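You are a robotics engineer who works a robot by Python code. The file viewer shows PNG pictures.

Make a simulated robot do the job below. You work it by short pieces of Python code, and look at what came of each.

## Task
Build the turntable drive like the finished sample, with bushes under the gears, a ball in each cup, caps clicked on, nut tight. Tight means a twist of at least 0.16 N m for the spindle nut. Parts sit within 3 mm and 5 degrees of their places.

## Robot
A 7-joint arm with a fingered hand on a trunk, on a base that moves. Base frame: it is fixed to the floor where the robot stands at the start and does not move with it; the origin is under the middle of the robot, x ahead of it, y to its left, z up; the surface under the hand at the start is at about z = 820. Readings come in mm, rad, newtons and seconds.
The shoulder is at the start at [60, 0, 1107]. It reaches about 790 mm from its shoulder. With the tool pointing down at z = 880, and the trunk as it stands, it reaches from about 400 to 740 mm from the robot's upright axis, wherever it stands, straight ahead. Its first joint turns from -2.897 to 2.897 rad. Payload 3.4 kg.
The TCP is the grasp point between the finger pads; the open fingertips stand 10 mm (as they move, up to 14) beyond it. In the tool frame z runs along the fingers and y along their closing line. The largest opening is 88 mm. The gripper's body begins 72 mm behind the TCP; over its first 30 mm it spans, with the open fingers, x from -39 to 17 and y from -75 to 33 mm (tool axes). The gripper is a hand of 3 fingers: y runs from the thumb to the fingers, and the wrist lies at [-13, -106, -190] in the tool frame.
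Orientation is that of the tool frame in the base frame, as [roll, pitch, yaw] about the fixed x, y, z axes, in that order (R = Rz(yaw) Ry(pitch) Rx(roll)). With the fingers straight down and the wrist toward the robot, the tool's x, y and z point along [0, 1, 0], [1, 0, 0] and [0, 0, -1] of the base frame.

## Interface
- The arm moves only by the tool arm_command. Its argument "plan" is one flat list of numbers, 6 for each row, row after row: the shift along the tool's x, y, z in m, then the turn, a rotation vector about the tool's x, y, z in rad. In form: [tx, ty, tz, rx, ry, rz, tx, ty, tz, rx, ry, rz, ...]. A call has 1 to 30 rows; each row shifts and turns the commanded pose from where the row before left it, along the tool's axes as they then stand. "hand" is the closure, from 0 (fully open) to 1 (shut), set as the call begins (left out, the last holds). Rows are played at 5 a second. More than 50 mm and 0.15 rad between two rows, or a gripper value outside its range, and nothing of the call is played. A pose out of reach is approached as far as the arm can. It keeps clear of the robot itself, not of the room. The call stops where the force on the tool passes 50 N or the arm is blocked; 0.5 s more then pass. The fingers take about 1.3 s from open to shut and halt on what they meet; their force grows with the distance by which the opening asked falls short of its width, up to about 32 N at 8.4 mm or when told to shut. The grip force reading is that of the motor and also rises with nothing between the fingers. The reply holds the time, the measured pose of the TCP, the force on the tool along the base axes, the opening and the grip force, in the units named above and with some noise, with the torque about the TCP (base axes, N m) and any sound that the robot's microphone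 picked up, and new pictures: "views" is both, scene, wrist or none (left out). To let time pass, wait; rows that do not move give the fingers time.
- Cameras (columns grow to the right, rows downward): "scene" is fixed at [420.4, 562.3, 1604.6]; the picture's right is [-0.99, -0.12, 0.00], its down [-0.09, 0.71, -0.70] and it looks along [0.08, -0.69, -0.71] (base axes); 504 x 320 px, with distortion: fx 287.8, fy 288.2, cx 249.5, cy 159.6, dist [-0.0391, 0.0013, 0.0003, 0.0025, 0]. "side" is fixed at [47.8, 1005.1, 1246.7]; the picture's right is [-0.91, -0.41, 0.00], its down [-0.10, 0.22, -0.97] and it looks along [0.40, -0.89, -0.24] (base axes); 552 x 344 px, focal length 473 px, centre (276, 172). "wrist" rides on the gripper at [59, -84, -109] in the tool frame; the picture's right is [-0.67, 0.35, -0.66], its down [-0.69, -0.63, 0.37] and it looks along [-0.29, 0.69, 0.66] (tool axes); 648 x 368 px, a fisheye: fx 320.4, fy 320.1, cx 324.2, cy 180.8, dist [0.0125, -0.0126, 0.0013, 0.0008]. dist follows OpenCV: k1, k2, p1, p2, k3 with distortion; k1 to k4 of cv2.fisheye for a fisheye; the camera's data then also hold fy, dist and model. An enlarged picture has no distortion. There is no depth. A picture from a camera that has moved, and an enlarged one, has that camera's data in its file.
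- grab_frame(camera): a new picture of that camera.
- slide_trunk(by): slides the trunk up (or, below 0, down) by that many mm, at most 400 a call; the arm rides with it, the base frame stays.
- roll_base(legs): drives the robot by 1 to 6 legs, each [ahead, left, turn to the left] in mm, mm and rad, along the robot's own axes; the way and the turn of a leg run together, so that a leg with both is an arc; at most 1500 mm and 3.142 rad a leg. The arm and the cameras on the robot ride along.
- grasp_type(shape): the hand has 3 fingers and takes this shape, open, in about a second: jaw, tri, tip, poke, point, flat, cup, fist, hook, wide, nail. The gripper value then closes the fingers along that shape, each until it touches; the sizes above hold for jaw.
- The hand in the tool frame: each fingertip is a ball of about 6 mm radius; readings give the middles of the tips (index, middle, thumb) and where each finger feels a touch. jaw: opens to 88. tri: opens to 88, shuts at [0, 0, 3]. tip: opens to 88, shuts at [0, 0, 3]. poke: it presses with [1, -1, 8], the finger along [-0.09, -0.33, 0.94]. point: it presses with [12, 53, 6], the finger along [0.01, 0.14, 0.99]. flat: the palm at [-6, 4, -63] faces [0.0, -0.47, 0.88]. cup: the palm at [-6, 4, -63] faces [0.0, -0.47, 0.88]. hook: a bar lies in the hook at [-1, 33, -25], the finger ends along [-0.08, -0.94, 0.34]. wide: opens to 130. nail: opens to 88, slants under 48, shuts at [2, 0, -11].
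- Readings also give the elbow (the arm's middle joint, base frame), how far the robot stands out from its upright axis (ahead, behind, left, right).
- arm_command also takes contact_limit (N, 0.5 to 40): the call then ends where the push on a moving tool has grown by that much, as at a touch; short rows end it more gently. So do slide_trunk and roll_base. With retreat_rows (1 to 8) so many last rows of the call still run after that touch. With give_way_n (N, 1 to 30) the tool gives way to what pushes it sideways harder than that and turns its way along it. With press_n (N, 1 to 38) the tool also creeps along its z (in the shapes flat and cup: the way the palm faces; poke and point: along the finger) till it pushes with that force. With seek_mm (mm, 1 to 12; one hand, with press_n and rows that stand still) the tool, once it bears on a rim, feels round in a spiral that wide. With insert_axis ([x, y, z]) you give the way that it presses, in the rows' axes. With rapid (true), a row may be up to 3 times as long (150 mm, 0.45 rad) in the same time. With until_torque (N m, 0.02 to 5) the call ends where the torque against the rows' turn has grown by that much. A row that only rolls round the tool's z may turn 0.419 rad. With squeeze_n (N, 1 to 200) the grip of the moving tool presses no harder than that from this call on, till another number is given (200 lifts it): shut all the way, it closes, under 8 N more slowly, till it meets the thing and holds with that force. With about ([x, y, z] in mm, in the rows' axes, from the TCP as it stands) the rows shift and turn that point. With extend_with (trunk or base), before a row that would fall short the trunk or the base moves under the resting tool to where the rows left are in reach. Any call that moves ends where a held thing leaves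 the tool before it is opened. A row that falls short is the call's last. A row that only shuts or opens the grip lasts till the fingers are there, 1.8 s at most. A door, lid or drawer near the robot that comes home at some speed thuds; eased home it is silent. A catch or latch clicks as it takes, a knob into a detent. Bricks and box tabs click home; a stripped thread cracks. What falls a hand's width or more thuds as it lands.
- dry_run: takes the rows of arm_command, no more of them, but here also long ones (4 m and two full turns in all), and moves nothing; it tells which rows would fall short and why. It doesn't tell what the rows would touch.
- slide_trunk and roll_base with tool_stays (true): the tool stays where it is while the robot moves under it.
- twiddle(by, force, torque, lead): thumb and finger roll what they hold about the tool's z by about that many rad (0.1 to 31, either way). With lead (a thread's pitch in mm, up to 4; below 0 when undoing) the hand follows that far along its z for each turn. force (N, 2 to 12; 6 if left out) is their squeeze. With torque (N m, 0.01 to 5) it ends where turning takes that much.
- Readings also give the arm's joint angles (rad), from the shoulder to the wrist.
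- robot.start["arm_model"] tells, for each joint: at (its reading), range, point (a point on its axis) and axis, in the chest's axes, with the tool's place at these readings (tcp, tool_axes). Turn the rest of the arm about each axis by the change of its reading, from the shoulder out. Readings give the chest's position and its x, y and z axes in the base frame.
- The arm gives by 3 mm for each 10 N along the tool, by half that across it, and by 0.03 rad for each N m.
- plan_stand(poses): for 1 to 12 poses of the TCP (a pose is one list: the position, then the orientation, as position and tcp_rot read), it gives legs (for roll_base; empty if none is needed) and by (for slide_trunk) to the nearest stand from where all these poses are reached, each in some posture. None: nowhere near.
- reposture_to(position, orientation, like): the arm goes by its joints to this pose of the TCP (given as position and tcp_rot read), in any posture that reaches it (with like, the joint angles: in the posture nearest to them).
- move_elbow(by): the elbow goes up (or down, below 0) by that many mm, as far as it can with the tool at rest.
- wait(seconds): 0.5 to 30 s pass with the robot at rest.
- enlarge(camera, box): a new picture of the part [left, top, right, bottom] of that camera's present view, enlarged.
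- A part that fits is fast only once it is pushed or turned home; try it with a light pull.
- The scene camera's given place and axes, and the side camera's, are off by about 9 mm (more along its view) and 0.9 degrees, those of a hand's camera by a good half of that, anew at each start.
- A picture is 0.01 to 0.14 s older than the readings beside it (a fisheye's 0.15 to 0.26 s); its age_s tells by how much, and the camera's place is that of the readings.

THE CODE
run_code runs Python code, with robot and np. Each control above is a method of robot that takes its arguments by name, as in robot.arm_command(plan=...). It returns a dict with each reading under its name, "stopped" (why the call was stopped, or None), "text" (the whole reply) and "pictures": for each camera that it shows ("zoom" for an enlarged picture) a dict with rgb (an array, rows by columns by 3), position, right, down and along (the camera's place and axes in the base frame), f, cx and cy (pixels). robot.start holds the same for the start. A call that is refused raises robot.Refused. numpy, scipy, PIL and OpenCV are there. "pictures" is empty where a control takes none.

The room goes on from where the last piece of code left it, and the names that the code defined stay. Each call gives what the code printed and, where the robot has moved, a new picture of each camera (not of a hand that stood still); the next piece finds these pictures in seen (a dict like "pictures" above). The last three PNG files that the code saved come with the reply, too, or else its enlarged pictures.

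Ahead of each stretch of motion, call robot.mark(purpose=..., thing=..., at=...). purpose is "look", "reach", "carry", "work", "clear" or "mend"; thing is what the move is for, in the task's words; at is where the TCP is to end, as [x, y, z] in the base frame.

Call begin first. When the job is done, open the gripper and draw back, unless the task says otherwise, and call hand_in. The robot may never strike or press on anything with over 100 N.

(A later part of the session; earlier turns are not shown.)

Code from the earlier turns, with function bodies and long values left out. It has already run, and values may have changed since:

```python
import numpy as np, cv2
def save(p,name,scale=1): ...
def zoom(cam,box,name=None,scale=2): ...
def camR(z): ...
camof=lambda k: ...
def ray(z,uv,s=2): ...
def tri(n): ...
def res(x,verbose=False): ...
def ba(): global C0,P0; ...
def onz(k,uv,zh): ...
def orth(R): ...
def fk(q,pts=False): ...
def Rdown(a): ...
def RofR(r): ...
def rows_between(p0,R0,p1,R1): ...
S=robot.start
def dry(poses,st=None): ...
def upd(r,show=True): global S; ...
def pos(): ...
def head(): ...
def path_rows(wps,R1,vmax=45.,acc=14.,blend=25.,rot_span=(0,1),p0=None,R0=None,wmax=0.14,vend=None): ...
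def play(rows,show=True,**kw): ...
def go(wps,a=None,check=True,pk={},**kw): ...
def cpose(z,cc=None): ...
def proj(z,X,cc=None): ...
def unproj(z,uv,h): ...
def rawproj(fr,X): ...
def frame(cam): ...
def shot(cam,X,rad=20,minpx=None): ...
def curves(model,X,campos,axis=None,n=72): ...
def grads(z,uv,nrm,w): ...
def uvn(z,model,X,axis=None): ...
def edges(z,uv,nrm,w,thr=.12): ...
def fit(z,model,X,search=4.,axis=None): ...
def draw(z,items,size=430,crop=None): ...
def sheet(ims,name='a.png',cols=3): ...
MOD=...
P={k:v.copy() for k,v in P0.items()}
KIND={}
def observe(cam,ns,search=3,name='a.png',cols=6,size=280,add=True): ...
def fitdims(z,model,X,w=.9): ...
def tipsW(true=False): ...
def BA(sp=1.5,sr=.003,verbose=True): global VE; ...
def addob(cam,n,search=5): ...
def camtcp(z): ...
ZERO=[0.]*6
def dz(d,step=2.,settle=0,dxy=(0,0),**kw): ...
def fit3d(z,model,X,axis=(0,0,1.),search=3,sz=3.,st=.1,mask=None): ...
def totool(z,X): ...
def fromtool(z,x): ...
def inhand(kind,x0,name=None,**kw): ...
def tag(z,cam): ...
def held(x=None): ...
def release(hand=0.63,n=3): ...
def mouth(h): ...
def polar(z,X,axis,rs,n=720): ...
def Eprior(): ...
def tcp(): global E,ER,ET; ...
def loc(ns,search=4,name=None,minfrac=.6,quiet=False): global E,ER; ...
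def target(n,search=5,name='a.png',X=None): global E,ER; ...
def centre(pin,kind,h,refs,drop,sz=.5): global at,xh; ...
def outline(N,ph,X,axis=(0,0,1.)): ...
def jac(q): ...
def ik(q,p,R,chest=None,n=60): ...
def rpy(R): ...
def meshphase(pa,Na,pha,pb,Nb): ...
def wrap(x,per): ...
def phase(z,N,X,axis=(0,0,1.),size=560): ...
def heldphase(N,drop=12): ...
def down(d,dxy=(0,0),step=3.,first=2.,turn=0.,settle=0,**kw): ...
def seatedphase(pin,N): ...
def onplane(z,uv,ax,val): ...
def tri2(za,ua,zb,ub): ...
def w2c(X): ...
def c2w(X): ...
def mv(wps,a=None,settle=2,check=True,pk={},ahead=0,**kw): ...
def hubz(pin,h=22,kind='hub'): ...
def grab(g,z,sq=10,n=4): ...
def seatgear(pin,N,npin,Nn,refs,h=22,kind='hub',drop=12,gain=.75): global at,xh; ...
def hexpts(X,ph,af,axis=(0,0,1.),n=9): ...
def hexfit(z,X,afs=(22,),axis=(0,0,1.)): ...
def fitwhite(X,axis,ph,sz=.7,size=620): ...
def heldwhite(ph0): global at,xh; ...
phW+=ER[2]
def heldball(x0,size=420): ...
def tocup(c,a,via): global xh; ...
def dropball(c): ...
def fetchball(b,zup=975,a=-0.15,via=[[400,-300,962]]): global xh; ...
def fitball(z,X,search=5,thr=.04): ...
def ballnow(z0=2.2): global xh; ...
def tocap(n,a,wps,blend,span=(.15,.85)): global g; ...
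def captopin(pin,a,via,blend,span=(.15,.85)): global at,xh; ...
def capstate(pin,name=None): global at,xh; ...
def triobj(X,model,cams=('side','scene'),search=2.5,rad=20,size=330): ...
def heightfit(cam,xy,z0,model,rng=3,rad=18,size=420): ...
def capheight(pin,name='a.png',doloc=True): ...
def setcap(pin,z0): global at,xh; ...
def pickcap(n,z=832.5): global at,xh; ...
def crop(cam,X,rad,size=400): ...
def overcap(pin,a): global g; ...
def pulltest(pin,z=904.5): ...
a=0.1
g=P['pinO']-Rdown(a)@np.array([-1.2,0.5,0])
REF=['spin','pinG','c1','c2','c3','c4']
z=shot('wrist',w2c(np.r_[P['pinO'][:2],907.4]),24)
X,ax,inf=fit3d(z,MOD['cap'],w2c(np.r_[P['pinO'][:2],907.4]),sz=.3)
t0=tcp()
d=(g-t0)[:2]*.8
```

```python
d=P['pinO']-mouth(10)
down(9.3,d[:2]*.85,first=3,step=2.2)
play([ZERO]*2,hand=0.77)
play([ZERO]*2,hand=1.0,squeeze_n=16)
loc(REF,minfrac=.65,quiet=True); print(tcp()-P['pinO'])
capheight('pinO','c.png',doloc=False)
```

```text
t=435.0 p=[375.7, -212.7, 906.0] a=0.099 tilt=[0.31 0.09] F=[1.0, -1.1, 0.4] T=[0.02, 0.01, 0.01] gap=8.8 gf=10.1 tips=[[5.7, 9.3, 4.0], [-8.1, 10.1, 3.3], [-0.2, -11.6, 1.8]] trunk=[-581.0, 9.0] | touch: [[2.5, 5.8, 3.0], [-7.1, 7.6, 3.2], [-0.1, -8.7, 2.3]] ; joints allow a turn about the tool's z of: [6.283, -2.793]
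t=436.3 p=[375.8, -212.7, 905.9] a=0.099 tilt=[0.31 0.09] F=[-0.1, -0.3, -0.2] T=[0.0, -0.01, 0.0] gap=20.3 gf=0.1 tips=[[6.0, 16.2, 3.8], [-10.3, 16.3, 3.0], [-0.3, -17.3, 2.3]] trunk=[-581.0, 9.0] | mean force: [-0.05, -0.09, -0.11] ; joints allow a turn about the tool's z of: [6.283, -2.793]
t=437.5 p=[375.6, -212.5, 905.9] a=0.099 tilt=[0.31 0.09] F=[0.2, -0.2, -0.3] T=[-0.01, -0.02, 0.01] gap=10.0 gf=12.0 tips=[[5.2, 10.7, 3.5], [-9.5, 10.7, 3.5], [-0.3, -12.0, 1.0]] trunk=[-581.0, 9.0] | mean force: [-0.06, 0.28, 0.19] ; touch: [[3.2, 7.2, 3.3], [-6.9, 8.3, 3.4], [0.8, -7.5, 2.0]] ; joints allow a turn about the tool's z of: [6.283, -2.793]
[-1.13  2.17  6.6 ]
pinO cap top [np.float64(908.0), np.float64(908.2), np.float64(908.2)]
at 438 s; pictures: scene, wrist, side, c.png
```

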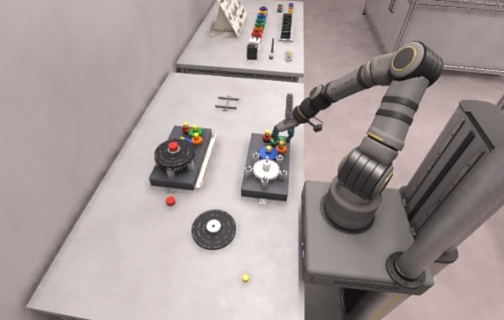

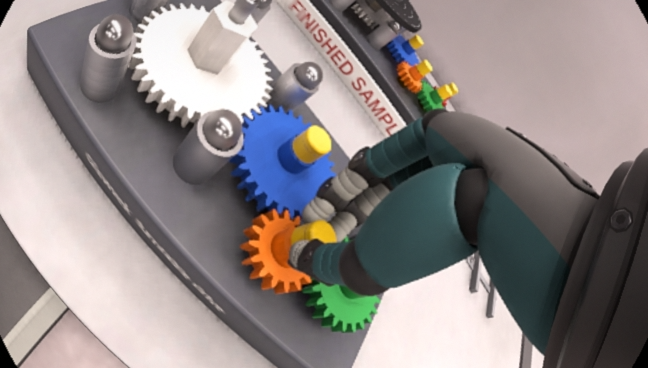

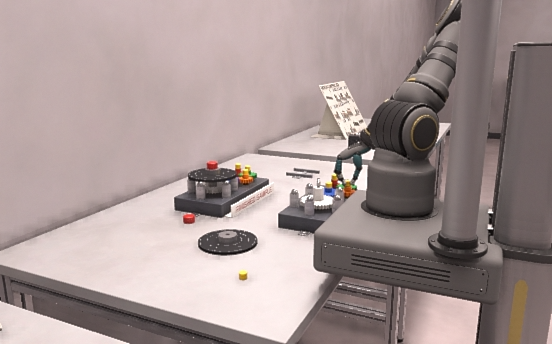

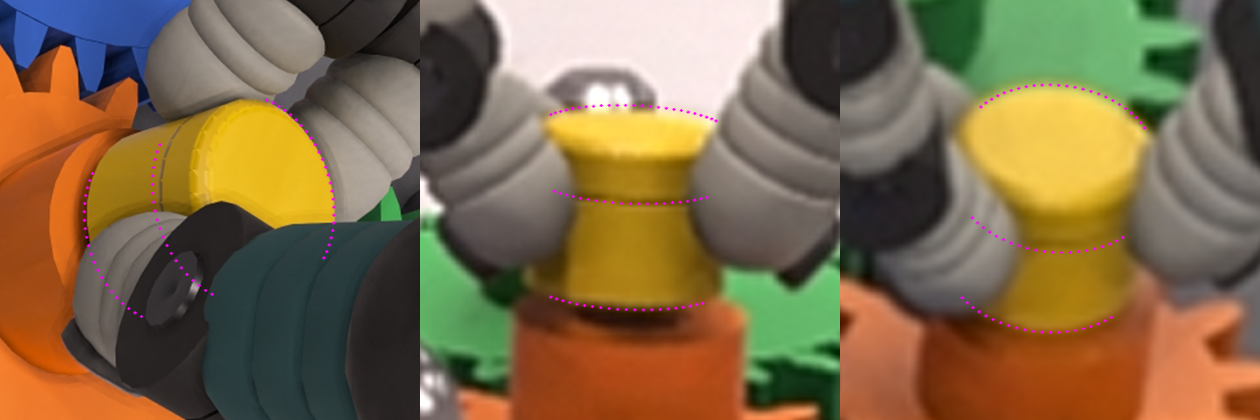

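```python
xh,at,im=inhand('cap',[-2.5,.5,-1.8],sz=.4,name='a.png')
print('top - pin',held()-P['pinO'],'mouth - pin',mouth(14.2)-P['pinO'])
```

```text
in hand [-3.11  1.14 -1.6 ] tilt(deg, tool x,y) [-3.11  0.04] frac 0.59 rms 0.031
top - pin [ 0.3  -0.82  8.2 ] mouth - pin [ 0.28 -0.03 -5.98]
at 438 s; pictures: a.png
```

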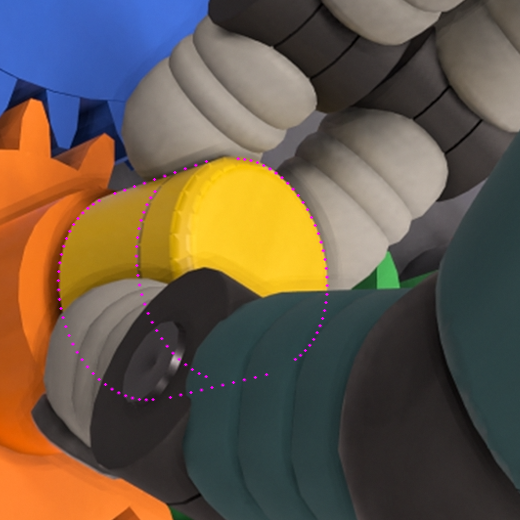

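```python
robot.mark(purpose='work',thing='cap',at=[float(P['pinO'][0]),float(P['pinO'][1]),902])
R=RofR(S)
play([list(R.T@np.array([-.2,.9,-1.2])/1000)+[0,0,0]]+[ZERO]*7,press_n=12)
loc(REF,minfrac=.65,quiet=True); print(tcp()-P['pinO'])
capheight('pinO','c.png',doloc=False)
```

```text
t=439.3 p=[377.1, -211.0, 900.5] a=0.098 tilt=[0.32 0.03] F=[-0.7, 2.3, 11.6] T=[-0.02, -0.01, -0.05] gap=10.5 gf=16.1 tips=[[5.5, 7.3, 1.7], [-10.3, 10.4, 1.6], [3.2, -10.1, 2.5]] trunk=[-581.0, 9.0] | mean force: [-0.7, 1.75, 8.74] ; touch: [[3.0, 4.8, 2.7], [-7.3, 6.7, 2.5], [0.5, -6.7, 1.6]] ; joints allow a turn about the tool's z of: [6.283, -2.793] ; heard: snap
[-0.83  3.86  0.54]
pinO cap top [np.float64(905.9), np.float64(906.3), np.float64(906.6)]
at 439 s; pictures: scene, wrist, side, c.png
```

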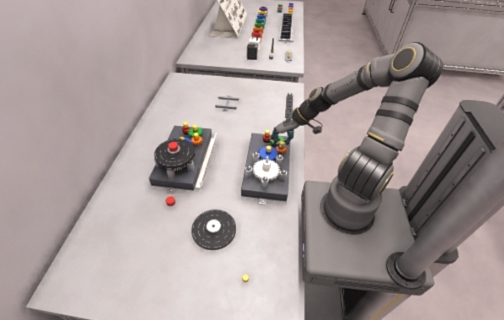

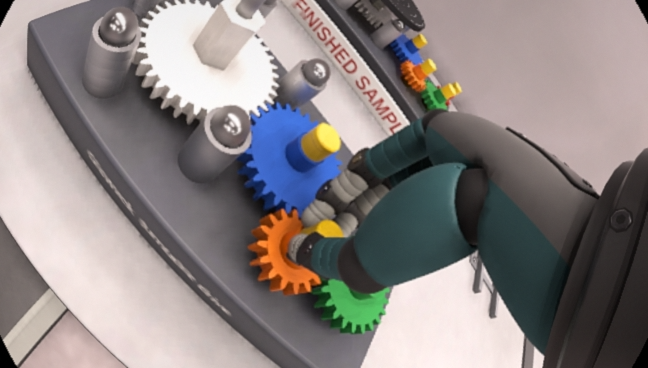

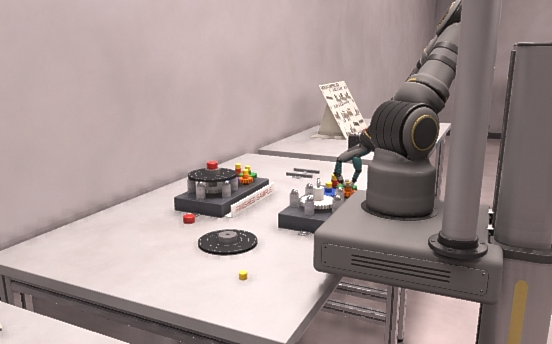

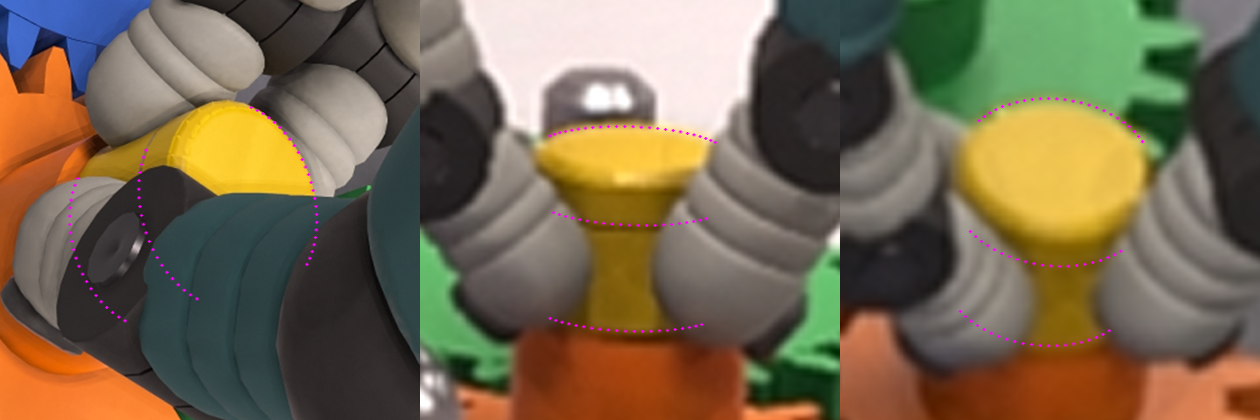

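```python
dz(7,step=1.,contact_limit=15)
capheight('pinO',None)
robot.mark(purpose='clear',thing='cap',at=[float(P['pinO'][0]),float(P['pinO'][1]),960])
release(0.66)
capheight('pinO','c.png')
for p in('pinO','pinB'):
    X0=w2c(np.r_[P[p][:2],906.1]); z=shot('wrist',X0,24); X,ax,inf=fit3d(z,MOD['cap'],X0,sz=.3)
    print(p,c2w(X)-P[p],np.degrees(ax[:2]),inf['frac'],inf['rms'])
print(S['joint angles'],S['elbow'],S['robot x, y, heading'])
```

```text
t=440.9 p=[376.1, -209.7, 901.3] a=0.097 tilt=[0.25 0.2 ] F=[-0.9, 4.7, -0.3] T=[0.03, -0.02, -0.05] gap=9.3 gf=16.3 tips=[[3.8, 7.5, 1.4], [-9.5, 10.5, 3.6], [0.9, -10.3, 1.9]] trunk=[-580.0, 10.0] | touch: [[2.3, 4.8, 1.7], [-6.9, 7.9, 2.0], [-1.0, -6.6, 1.1]] ; joints allow a turn about the tool's z of: [6.283, -2.793]
pinO cap top [np.float64(905.9), np.float64(906.3), np.float64(906.6)]
t=443.4 p=[377.2, -209.1, 901.7] a=0.097 tilt=[0.26 0.08] F=[0.1, -0.1, 1.1] T=[-0.01, 0.0, 0.02] gap=29.1 gf=0.1 tips=[[4.7, 20.0, 2.8], [-8.7, 20.2, 2.8], [0.1, -22.6, 3.0]] trunk=[-580.0, 10.0] | mean force: [0.18, 0.46, -0.14] ; joints allow a turn about the tool's z of: [6.283, -2.793]
pinO cap top [np.float64(906.0), np.float64(906.3), np.float64(906.5)]
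pinO [-0.09 -0.03  6.65] [-0.28 -0.05] 0.7657657657657657 0.0172394727479983
pinB [-0.31 -0.01  6.99] [ 0.14 -0.1 ] 0.9459459459459459 0.02352510184698828
[2.211, 0.642, 0.974, 2.185, 0.269, 0.497, -1.696] [112.2, -71.7, 1306.1] [128.6, 84.1, -0.0]
at 443 s; pictures: scene, wrist, side, c.png
```

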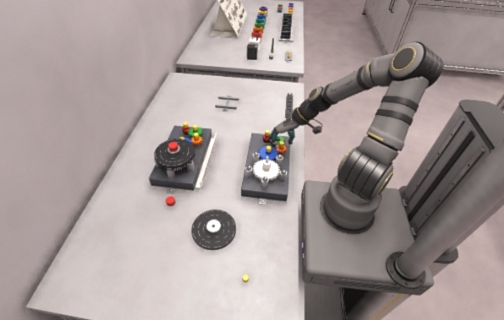

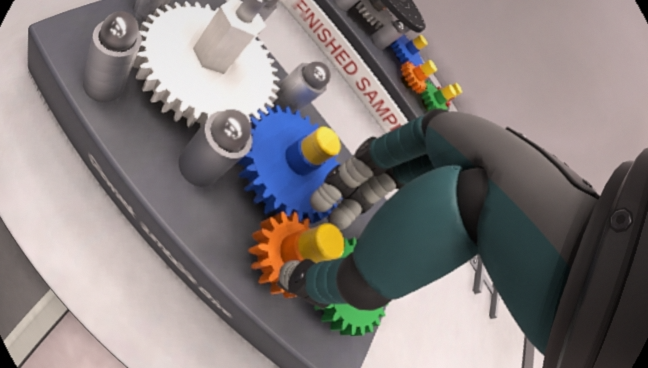

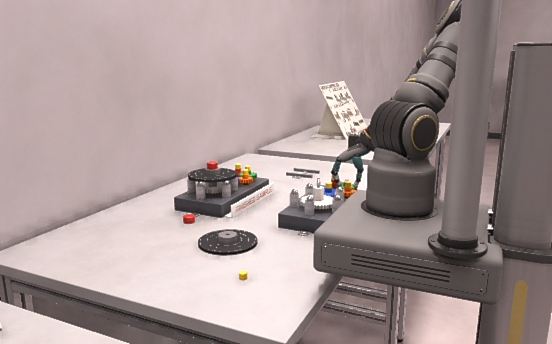

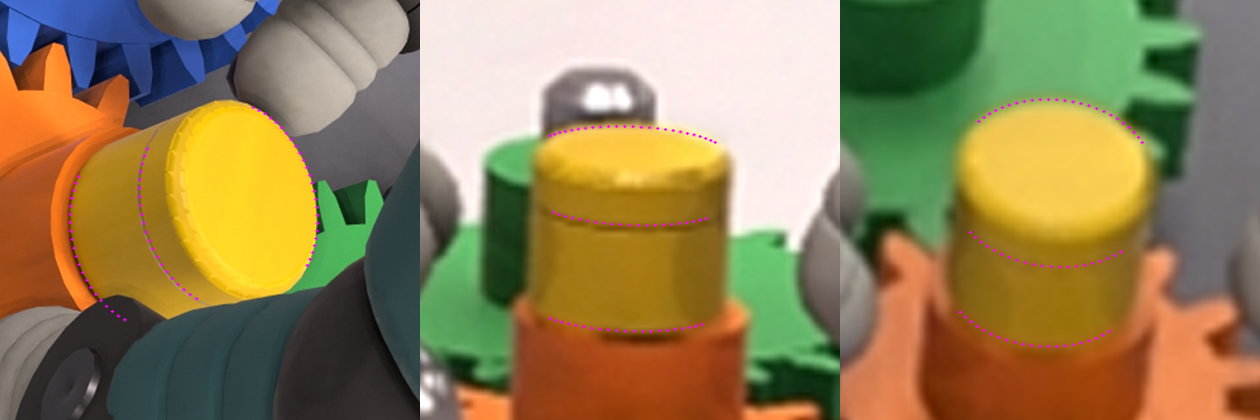

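```python
t0=tcp()
mv([[t0[0],t0[1],965]],settle=0,pk=dict(acc=12))
robot.mark(purpose='reach',thing='cap',at=[float(P['capD'][0]),float(P['capD'][1]),833])
upd(robot.roll_base(legs=[[-102,0,0]]))
print(S['robot x, y, heading'],S['chest position'])
t0=tcp(); print(t0)
for a_ in (0.1,.4,.7):
    gg=P['capD']
    rows=path_rows([[440,-110,975],[470,120,960],[gg[0],gg[1],930],[gg[0],gg[1],830]],Rdown(a_),p0=t0,blend=[80,80,50],rot_span=(.1,.85))
    print(a_,len(rows),robot.dry_run(plan=[float(v) for r in rows[:30] for v in r])['text'][:200])
```

```text
t=444.9 p=[377.7, -212.6, 967.6] a=0.098 tilt=[-0.21  0.04] F=[-0.3, 1.0, -0.8] T=[0.03, 0.03, 0.0] gap=29.1 gf=0.1 tips=[[4.7, 20.0, 2.8], [-8.7, 20.2, 2.8], [0.1, -22.6, 3.0]] trunk=[-580.0, 10.0] | joints allow a turn about the tool's z of: [0.698, -2.793]
t=446.3 p=[274.8, -211.1, 967.6] a=0.096 tilt=[-0.21  0.04] F=[-0.2, -0.7, 0.3] T=[0.01, -0.02, 0.03] gap=29.1 gf=0.1 tips=[[4.7, 20.0, 2.8], [-8.7, 20.2, 2.8], [0.1, -22.6, 3.0]] trunk=[-580.0, 10.0] | 
[32.1, 84.0, -0.003] [28.7, 84.0, 1107.2]
[ 274.96 -210.71  967.41]
0.1 18 every row is in reach
fingertips at the last pose, as now bent (base frame): [[472.0, 263.0, 826.0], [474.0, 249.0, 827.0], [431.0, 253.0, 827.0]]
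0.4 18 every row is in reach
fingertips at the last pose, as now bent (base frame): [[469.0, 268.0, 827.0], [475.0, 256.0, 827.0], [432.0, 247.0, 827.0]]
0.7 18 every row is in reach
fingertips at the last pose, as now bent (base frame): [[464.0, 273.0, 827.0], [474.0, 263.0, 827.0], [435.0, 242.0, 827.0]]
at 446 s; pictures: scene, wrist, side
```

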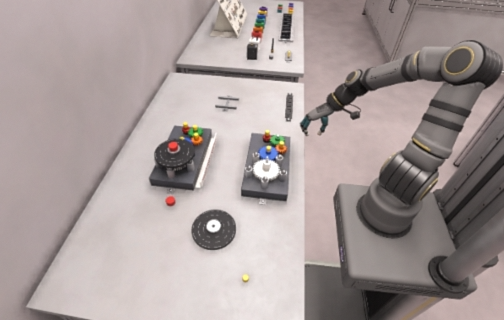

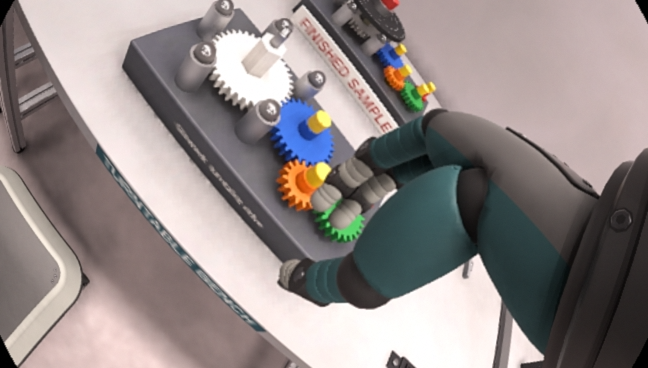

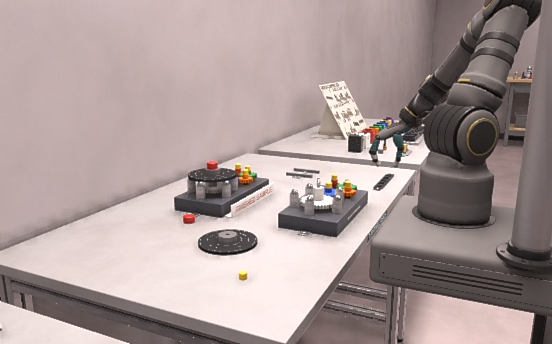

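```python
n='capD'; a=0.42
g=P[n]-Rdown(a)@np.array([-.8,0.3,0])
mv([[445,-100,978],[475,130,965],[g[0],g[1],925],[g[0],g[1],859]],a=a,pk=dict(blend=[90,80,45],rot_span=(.3,.85)),ahead=27)
X=target(n,name='a.png'); print(tcp()-g,S['joint angles'],S['elbow'])
```

```text
t=451.0 p=[452.0, 256.2, 859.8] a=0.416 tilt=[-0.16 -0.01] F=[-0.7, -0.1, -0.4] T=[-0.02, 0.01, 0.0] gap=29.1 gf=0.0 tips=[[4.7, 20.0, 2.8], [-8.7, 20.2, 2.8], [0.1, -22.6, 3.0]] trunk=[-580.0, 10.0] | mean force: [-0.02, 0.01, 0.19] ; joints allow a turn about the tool's z of: [5.934, -3.665]
capD E [-1.65  0.37  1.31] frac 0.79 rms 0.029 reading-true [ 1.46 -1.52 -0.56]
[-1.9   0.56 26.67] [-0.023, 0.497, 0.394, 2.295, 0.428, -0.291, -0.557] [242.4, 98.4, 1317.8]
at 451 s; pictures: scene, wrist, side, a.png
```

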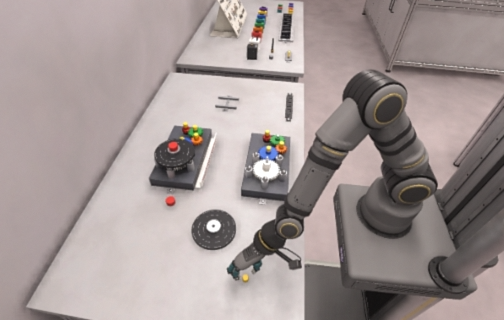

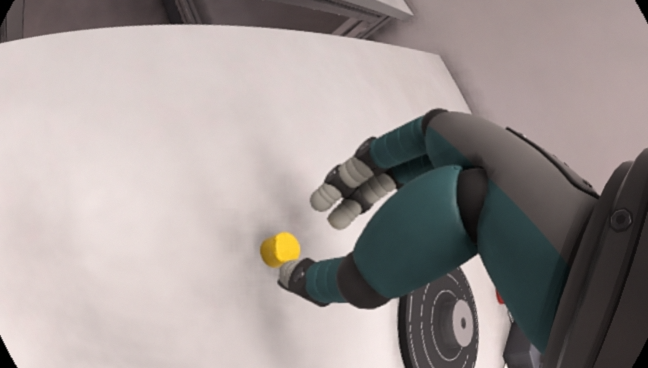

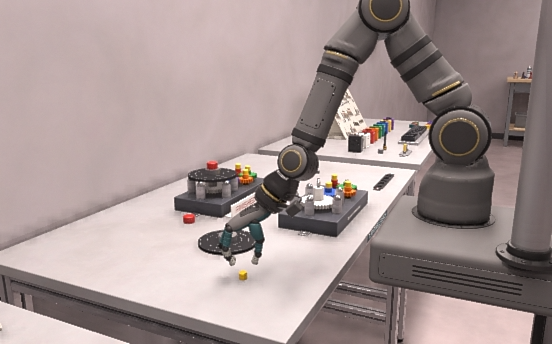

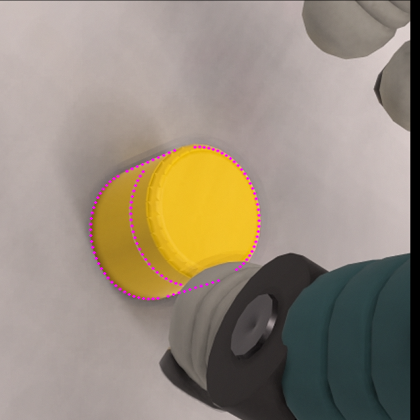

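```python
grab(g,833.6,sq=8,n=4); xh,at,im0=inhand('cap',[-1,0.5,-1.5],sz=.6,name='a.png')
ims=[crop(c,P['capD']-[0,0,5],22) for c in('side','scene')]; sheet(ims,'b.png',2)
```

```text
t=452.1 p=[453.2, 254.9, 832.7] a=0.419 tilt=[-0.13  0.07] F=[-0.2, 1.3, -0.1] T=[0.04, 0.02, -0.01] gap=29.1 gf=0.1 tips=[[4.7, 20.0, 2.8], [-8.7, 20.2, 2.8], [0.1, -22.6, 3.0]] trunk=[-580.0, 10.0] | joints allow a turn about the tool's z of: [5.934, -3.665]
t=454.1 p=[453.3, 254.8, 832.9] a=0.419 tilt=[-0.13  0.07] F=[0.1, 0.4, 1.2] T=[-0.01, -0.04, -0.03] gap=7.2 gf=6.7 tips=[[5.9, 12.7, 4.5], [-9.2, 9.7, 4.1], [-0.8, -11.8, 2.9]] trunk=[-580.0, 10.0] | mean force: [-0.09, -0.11, 0.37] ; touch: [[3.9, 8.7, 3.5], [-5.7, 5.9, 4.0], [-0.1, -8.2, 3.3]] ; joints allow a turn about the tool's z of: [5.934, -3.665]
in hand [ 0.86  1.53 -0.88] tilt(deg, tool x,y) [ 1.34 -0.25] frac 0.61 rms 0.023
at 454 s; pictures: scene, wrist, side, a.png, b.png
```

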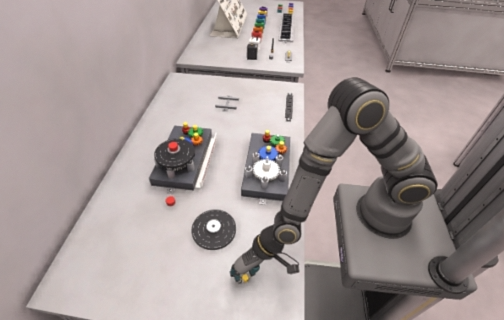

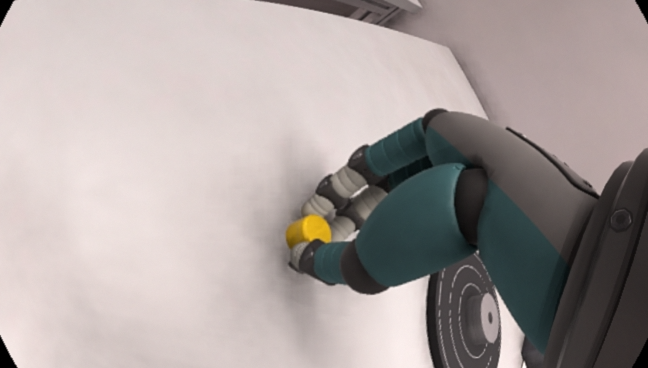

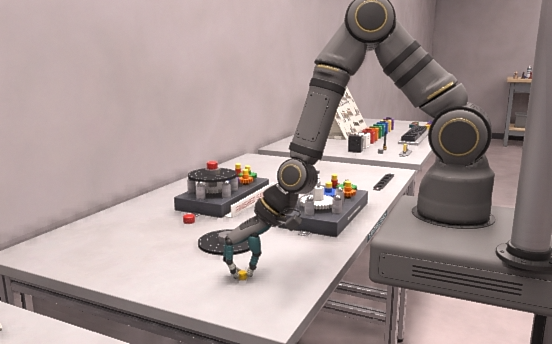

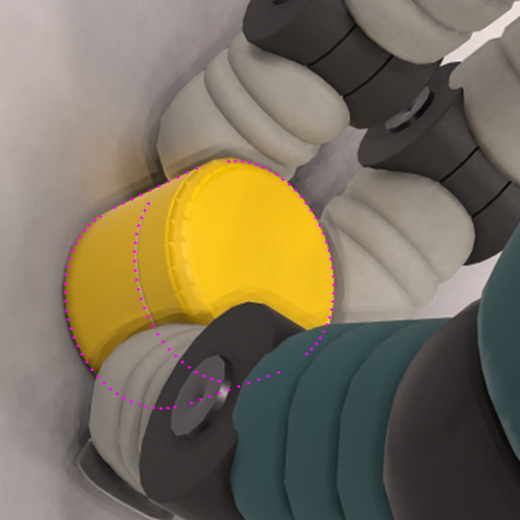

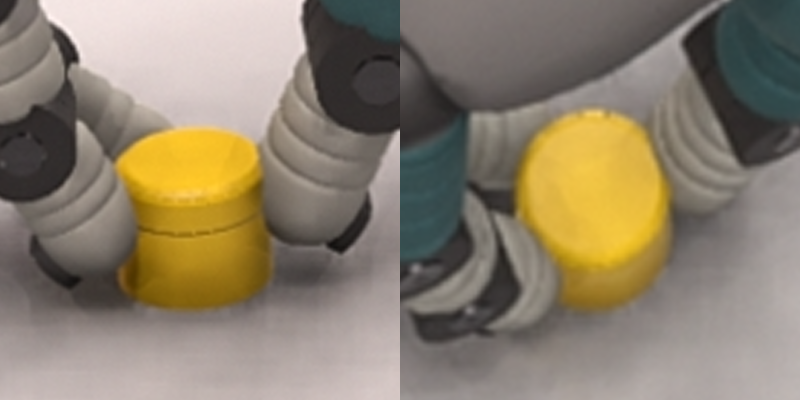

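```python
for k in 'OBM':
    P['on'+k]=np.r_[P['pin'+k][:2],906.15]; KIND['on'+k]='cap'
REF=['spin','c1','c2','c3','c4','onO','onB']
im=captopin('pinG',0.42,[955,[470,20,975],[430,-170,975]],blend=[70,60,40,25,12])
sheet([im],'b.png',1); print(S['elbow'])
```

```text
t=459.4 p=[392.1, -260.6, 921.5] a=0.419 tilt=[ 0.18 -0.04] F=[0.1, 0.9, 0.4] T=[0.0, 0.01, 0.02] gap=5.6 gf=7.7 tips=[[6.4, 11.0, 2.6], [-9.0, 7.4, 3.8], [-0.5, -11.4, 2.6]] trunk=[-580.0, 10.0] | mean force: [0.15, 0.24, -0.44] ; touch: [[5.2, 7.8, 2.6], [-6.3, 4.4, 4.4], [1.1, -7.7, 3.6]] ; joints allow a turn about the tool's z of: [1.222, -1.92]
E [-0.69 -1.92  0.2 ] rot [-0.   -0.   -0.02] sd [0.22 0.13 0.27] {'c1': [0.3, 0.3], 'c2': [-0.2, 0.0], 'onO': [-0.1, 0.0], 'onB': [0.0, -0.3]} reading-true [-0.51  0.39  0.01]
in hand [ 1.41  0.63 -0.79] tilt(deg, tool x,y) [-0.23 -1.69] frac 0.58 rms 0.018
mouth - pin [0.21 0.2  8.7 ] [1.374, 0.726, 0.386, 1.585, 0.517, 0.89, -1.84]
[141.7, -107.1, 1281.1]
at 459 s; pictures: scene, wrist, side, a.png, b.png
```

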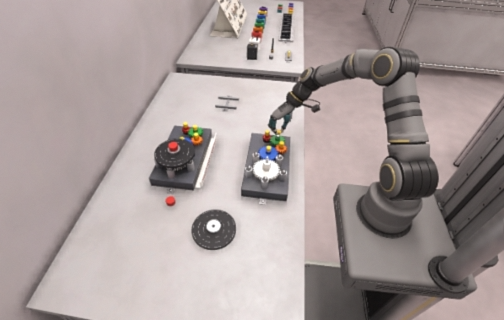

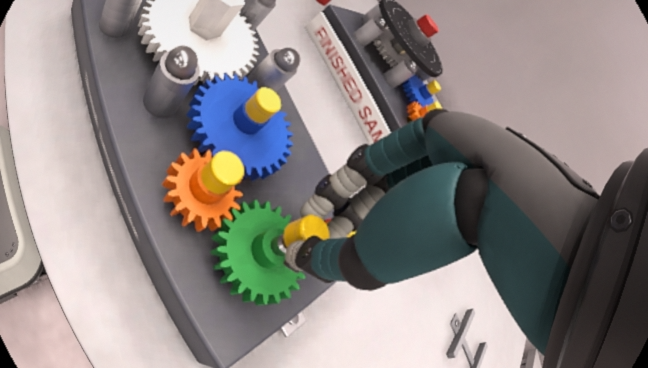

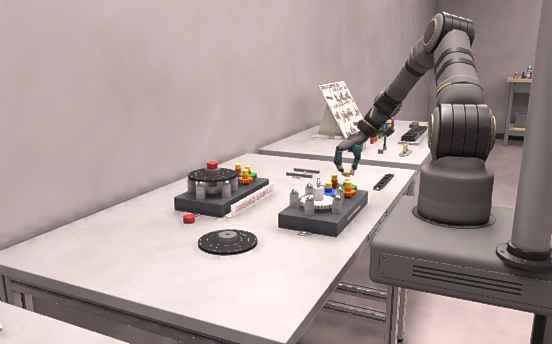

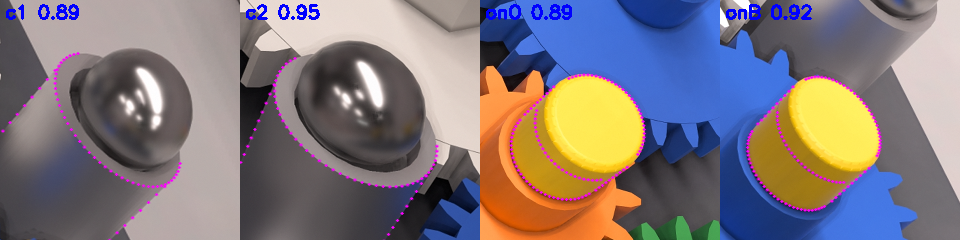

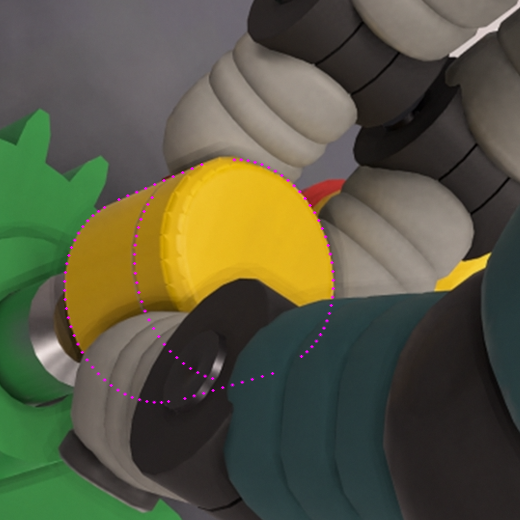

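```python
d=P['pinG']-mouth(10)
down(18.5,d[:2]*.85,first=3,step=1.8,contact_limit=4)
loc(REF,minfrac=.65,quiet=True); xh,at,im=inhand('cap',[xh[0],xh[1],-1.5],sz=.5,name='a.png'); print('top - pin',held()-P['pinG'],'mouth',mouth(14.2)-P['pinG'])
```

```text
t=462.4 p=[393.8, -260.5, 904.3] a=0.419 tilt=[ 0.18 -0.04] F=[-0.9, -0.7, 2.3] T=[-0.03, 0.01, 0.0] gap=6.2 gf=7.8 tips=[[6.4, 11.0, 2.6], [-9.0, 7.4, 3.8], [-0.4, -12.5, 2.9]] trunk=[-580.0, 10.0] | touch: [[5.1, 7.8, 3.4], [-6.2, 4.7, 3.1], [-0.1, -8.3, 1.9]] ; joints allow a turn about the tool's z of: [6.283, -1.92] ; stopped in row 10: the force on the tool changed by as much as was asked; the commanded pose now lies on the row's line, as far along as the tool got
STOPPED stopped in row 10: the force on the tool changed by as much as was asked; the commanded pose now lies on the row's line, as far along as the tool got
in hand [ 0.94  1.03 -2.12] tilt(deg, tool x,y) [-0.09 -0.9 ] frac 0.68 rms 0.023
top - pin [0.56 0.26 7.39] mouth [ 0.8   0.35 -6.81]
at 462 s; pictures: scene, wrist, side, a.png
```

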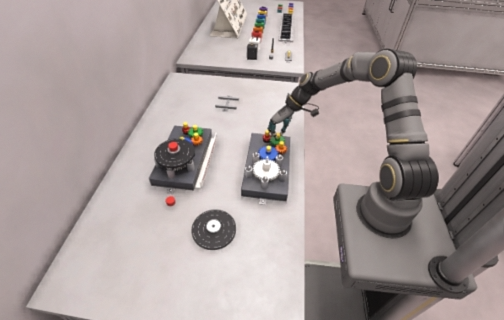

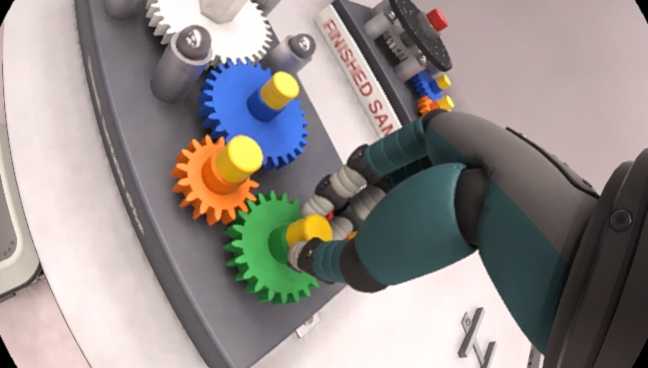

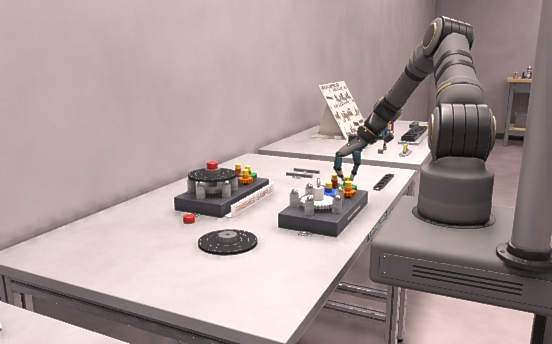

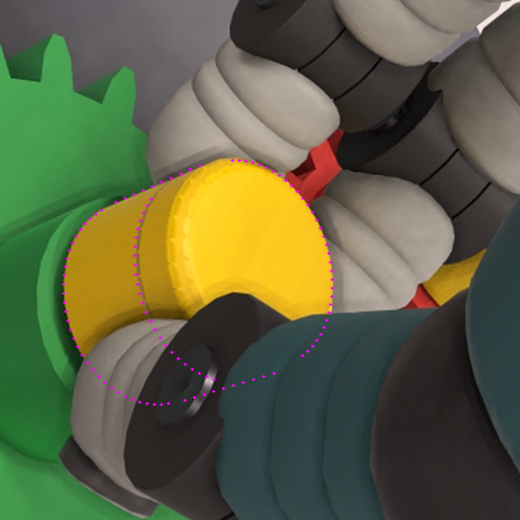

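```python
robot.mark(purpose='work',thing='cap',at=[float(P['pinG'][0]),float(P['pinG'][1]),902])
R=RofR(S)
play([list(R.T@np.array([-.6,-.2,0])/1000)+[0,0,0]]+[ZERO]*7,press_n=12,squeeze_n=16,hand=1.0)
capheight('pinG','c.png'); print(tcp()-P['pinG'])
```

```text
t=464.3 p=[392.3, -260.9, 902.2] a=0.419 tilt=[ 0.3  -0.18] F=[0.5, 0.6, 12.2] T=[-0.04, -0.04, -0.03] gap=7.7 gf=15.9 tips=[[4.6, 11.4, 3.1], [-9.4, 6.9, 2.3], [2.5, -11.0, 3.0]] trunk=[-580.0, 10.0] | mean force: [0.39, 0.16, 9.26] ; touch: [[3.1, 9.4, 3.0], [-5.7, 4.9, 5.7], [0.5, -7.8, 2.9]] ; joints allow a turn about the tool's z of: [6.283, -1.92] ; heard: snap
pinG cap top [np.float64(906.0), np.float64(906.1), np.float64(906.1)]
[-0.57 -1.15  1.83]
at 464 s; pictures: scene, wrist, side, c.png
```

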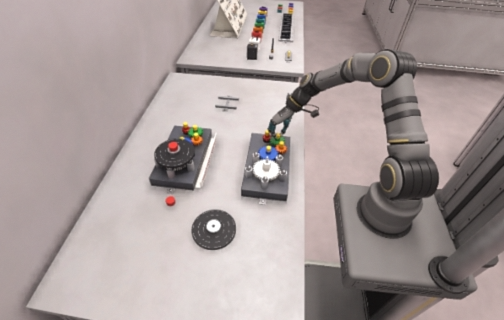

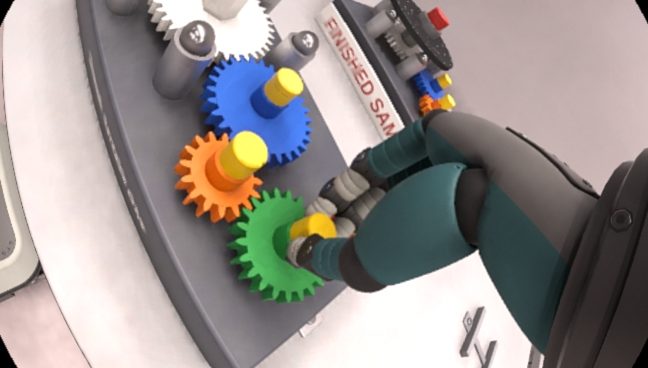

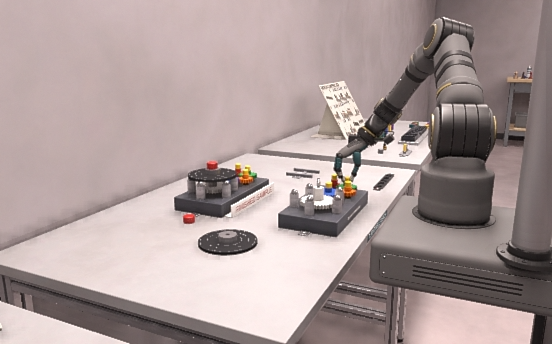

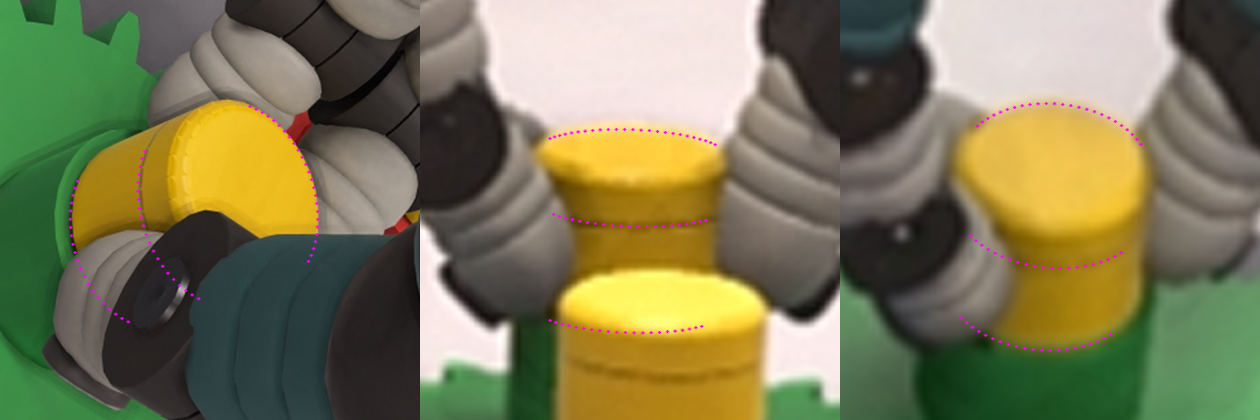

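```python
dz(7,step=1.,contact_limit=15)
capheight('pinG',None)
robot.mark(purpose='clear',thing='cap',at=[float(P['pinG'][0]),float(P['pinG'][1]),960])
release(0.68,2)
capheight('pinG','c.png')
X0=w2c(np.r_[P['pinG'][:2],906.1]); z=shot('wrist',X0,24); X,ax,inf=fit3d(z,MOD['cap'],X0,sz=.3); print(c2w(X)-P['pinG'],np.degrees(ax[:2]),inf['frac'])
```

```text
t=466.0 p=[391.8, -260.9, 903.6] a=0.418 tilt=[ 0.21 -0.1 ] F=[-1.3, 1.2, -4.7] T=[-0.01, 0.0, -0.02] gap=7.1 gf=15.8 tips=[[4.6, 11.4, 3.1], [-8.9, 7.9, 4.0], [-2.2, -11.1, 1.8]] trunk=[-580.0, 10.0] | touch: [[3.3, 7.5, 3.0], [-5.8, 6.3, 4.8], [-2.0, -7.5, 1.9]] ; joints allow a turn about the tool's z of: [6.283, -1.92]
pinG cap top [np.float64(906.0), np.float64(906.1), np.float64(906.1)]
t=467.5 p=[392.4, -260.8, 904.8] a=0.420 tilt=[ 0.15 -0.12] F=[0.0, -0.2, 0.1] T=[0.0, -0.04, 0.01] gap=26.9 gf=0.1 tips=[[5.3, 20.0, 3.2], [-8.3, 20.5, 3.6], [1.0, -21.4, 2.7]] trunk=[-580.0, 10.0] | mean force: [-0.67, 0.54, -0.99] ; joints allow a turn about the tool's z of: [6.283, -1.92]
pinG cap top [np.float64(906.2), np.float64(906.0), np.float64(906.0)]
[-0.07 -0.03  6.91] [ 0.29 -0.24] 0.9099099099099099
at 468 s; pictures: scene, wrist, side, c.png
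```

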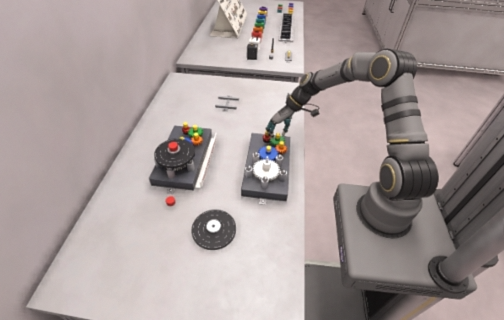

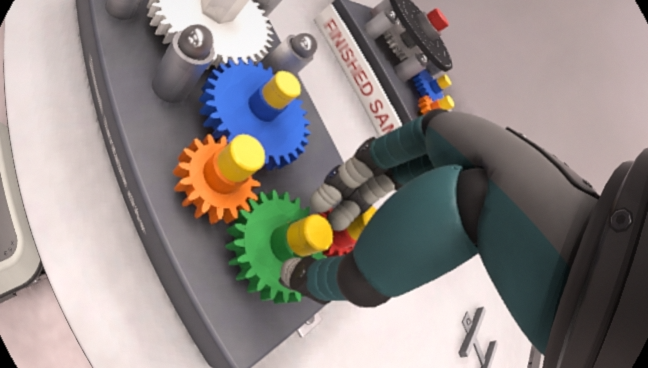

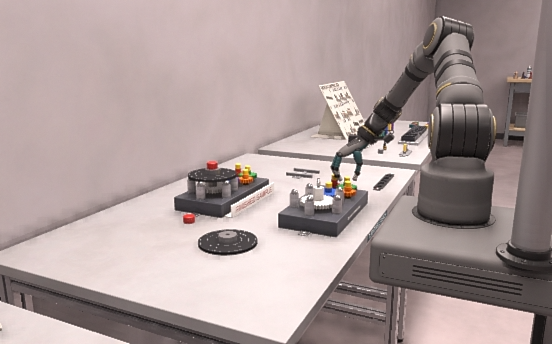

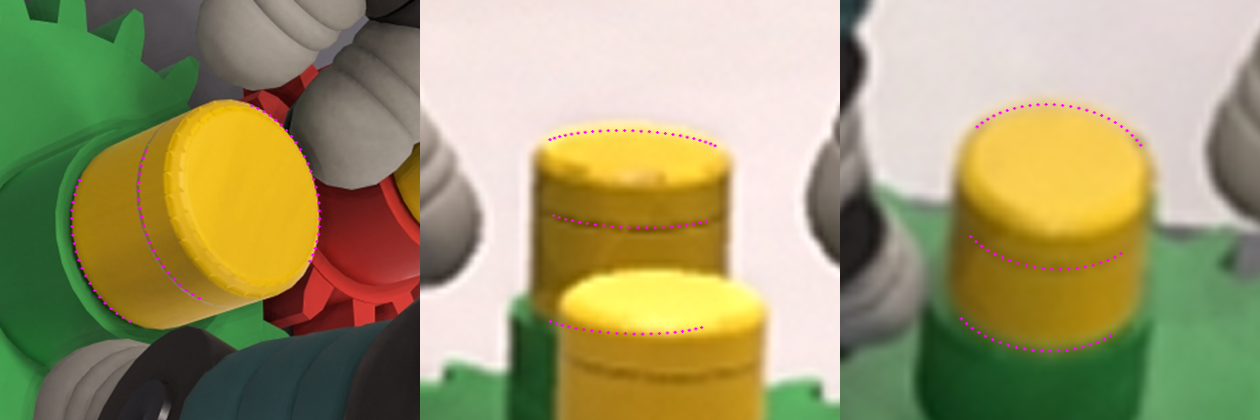

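```python
def crop2(cam,X,rad,size=520):
    cv=(lambda X:w2c(X)) if cam=='wrist' else (lambda X:np.array(X,float))
    z=shot(cam,cv(X),rad*1.1)
    if z is None: return np.zeros((size,size,3),np.uint8)
    return draw(z,[],size=size,crop=(cv(X),rad))
ims=[crop2('scene',P['platter']-[0,0,10],80),crop2('side',P['platter']-[0,0,10],80),crop2('side',P['nut']-[0,0,8],25),
     crop2('scene',[744,-108,920],80),crop2('side',[744,-108,915],80),crop2('wrist',[744,-108,915],80)]
sheet(ims,'a.png',3)
print(phW)
```

```text
-0.09279304105347973
at 468 s; pictures: a.png
```

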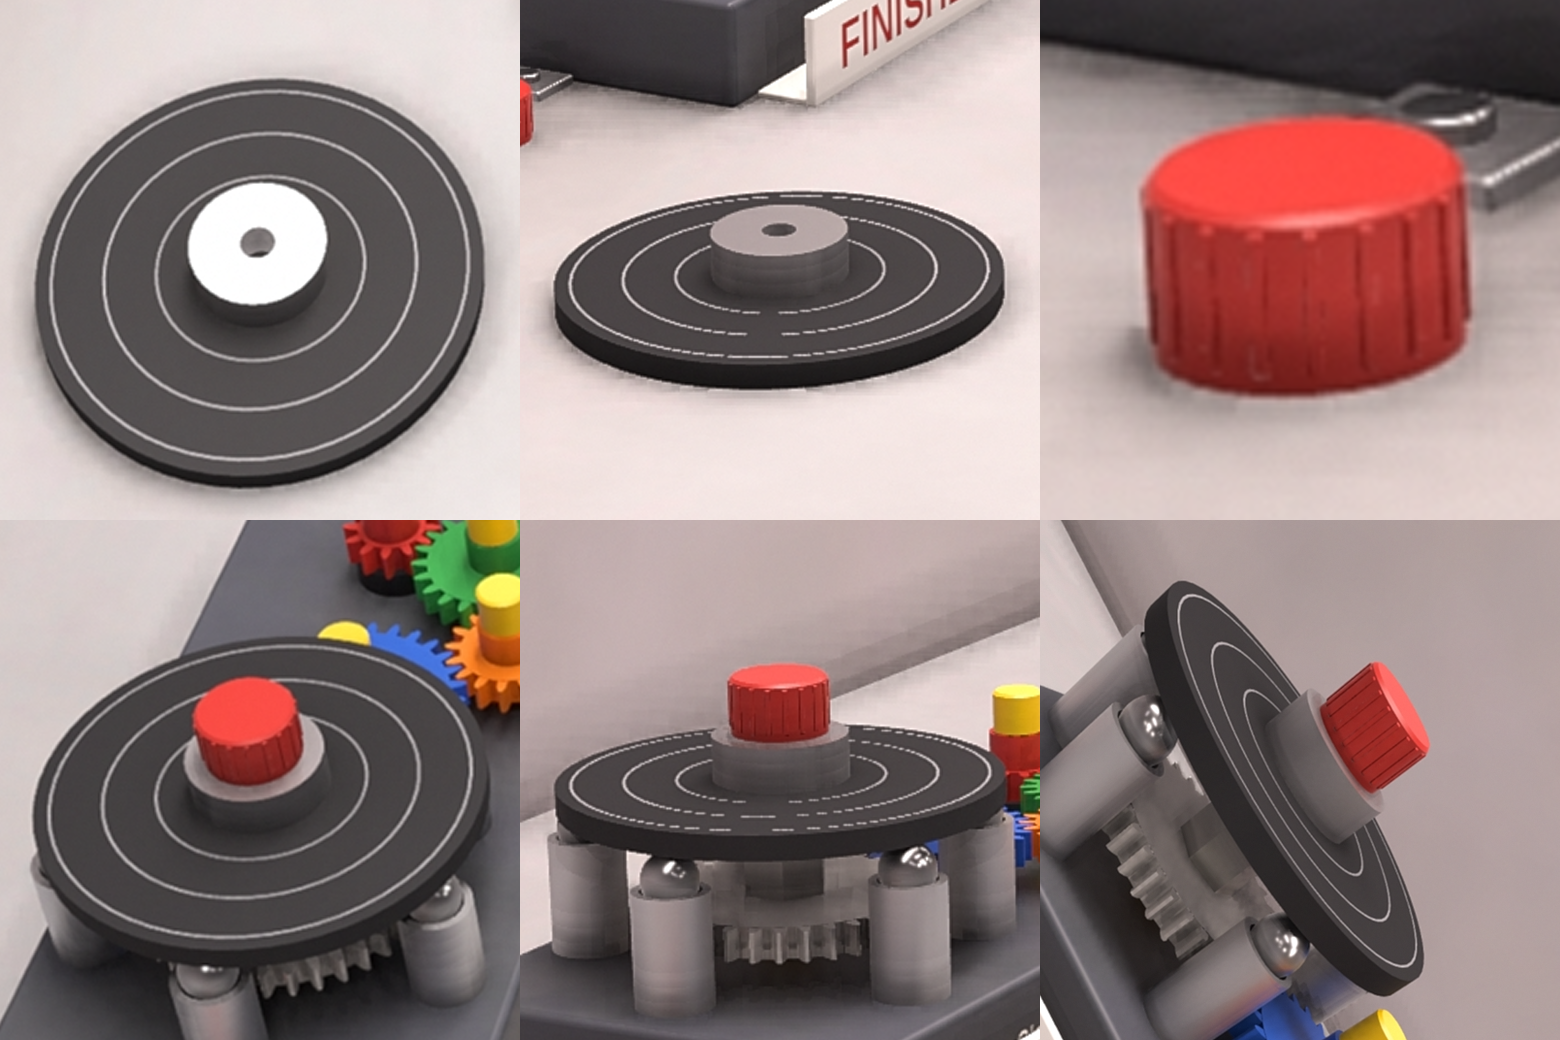

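```python
n='platter'; a=0.15
print(MOD['plat'],MOD['nut'],KIND.get('platter'),KIND.get('nut'))
robot.mark(purpose='reach',thing='platter',at=[float(P[n][0]),float(P[n][1]),839])
g=P[n]-Rdown(a)@np.array([-1.,0.3,0]); t0=tcp()
mv([[t0[0],t0[1],968],[470,-90,975],[g[0],g[1],950],[g[0],g[1],872]],a=a,pk=dict(blend=[30,60,55],rot_span=(.2,.85)),ahead=33,hand=0.34)
X=target(n,name='a.png'); print(tcp()-g,S['joint angles'],S['elbow'])
z=shot('wrist',X,30); cv2.imwrite('b.png',z['rgb'][:,:,::-1])
```

```text
[('c', 0, 5.3, 'all'), ('c', 0, 21.0, 'all')] [('c', -0.8, 15.1, 'far'), ('c', -16.5, 15.3, 'near'), ('s', -2, -15, 15.3)] plat nut
t=471.1 p=[567.7, 115.9, 872.8] a=0.150 tilt=[ 0.21 -0.03] F=[0.2, -0.7, 0.3] T=[-0.05, 0.01, -0.03] gap=59.5 gf=0.0 tips=[[5.4, 35.0, 2.8], [-9.3, 35.5, 4.5], [-0.2, -35.3, 2.7]] trunk=[-580.0, 10.0] | mean force: [0.25, -0.18, -0.01] ; joints allow a turn about the tool's z of: [0.349, -2.269]
platter E [ 1.76 -0.74  1.6 ] frac 0.85 rms 0.043 reading-true [-0.76 -0.8  -0.38]
[ 0.69  0.45 31.65] [0.216, 0.616, 0.258, 1.962, 0.412, -0.068, -0.623] [265.9, 54.4, 1302.0]
at 471 s; pictures: scene, wrist, side, a.png, b.png
```

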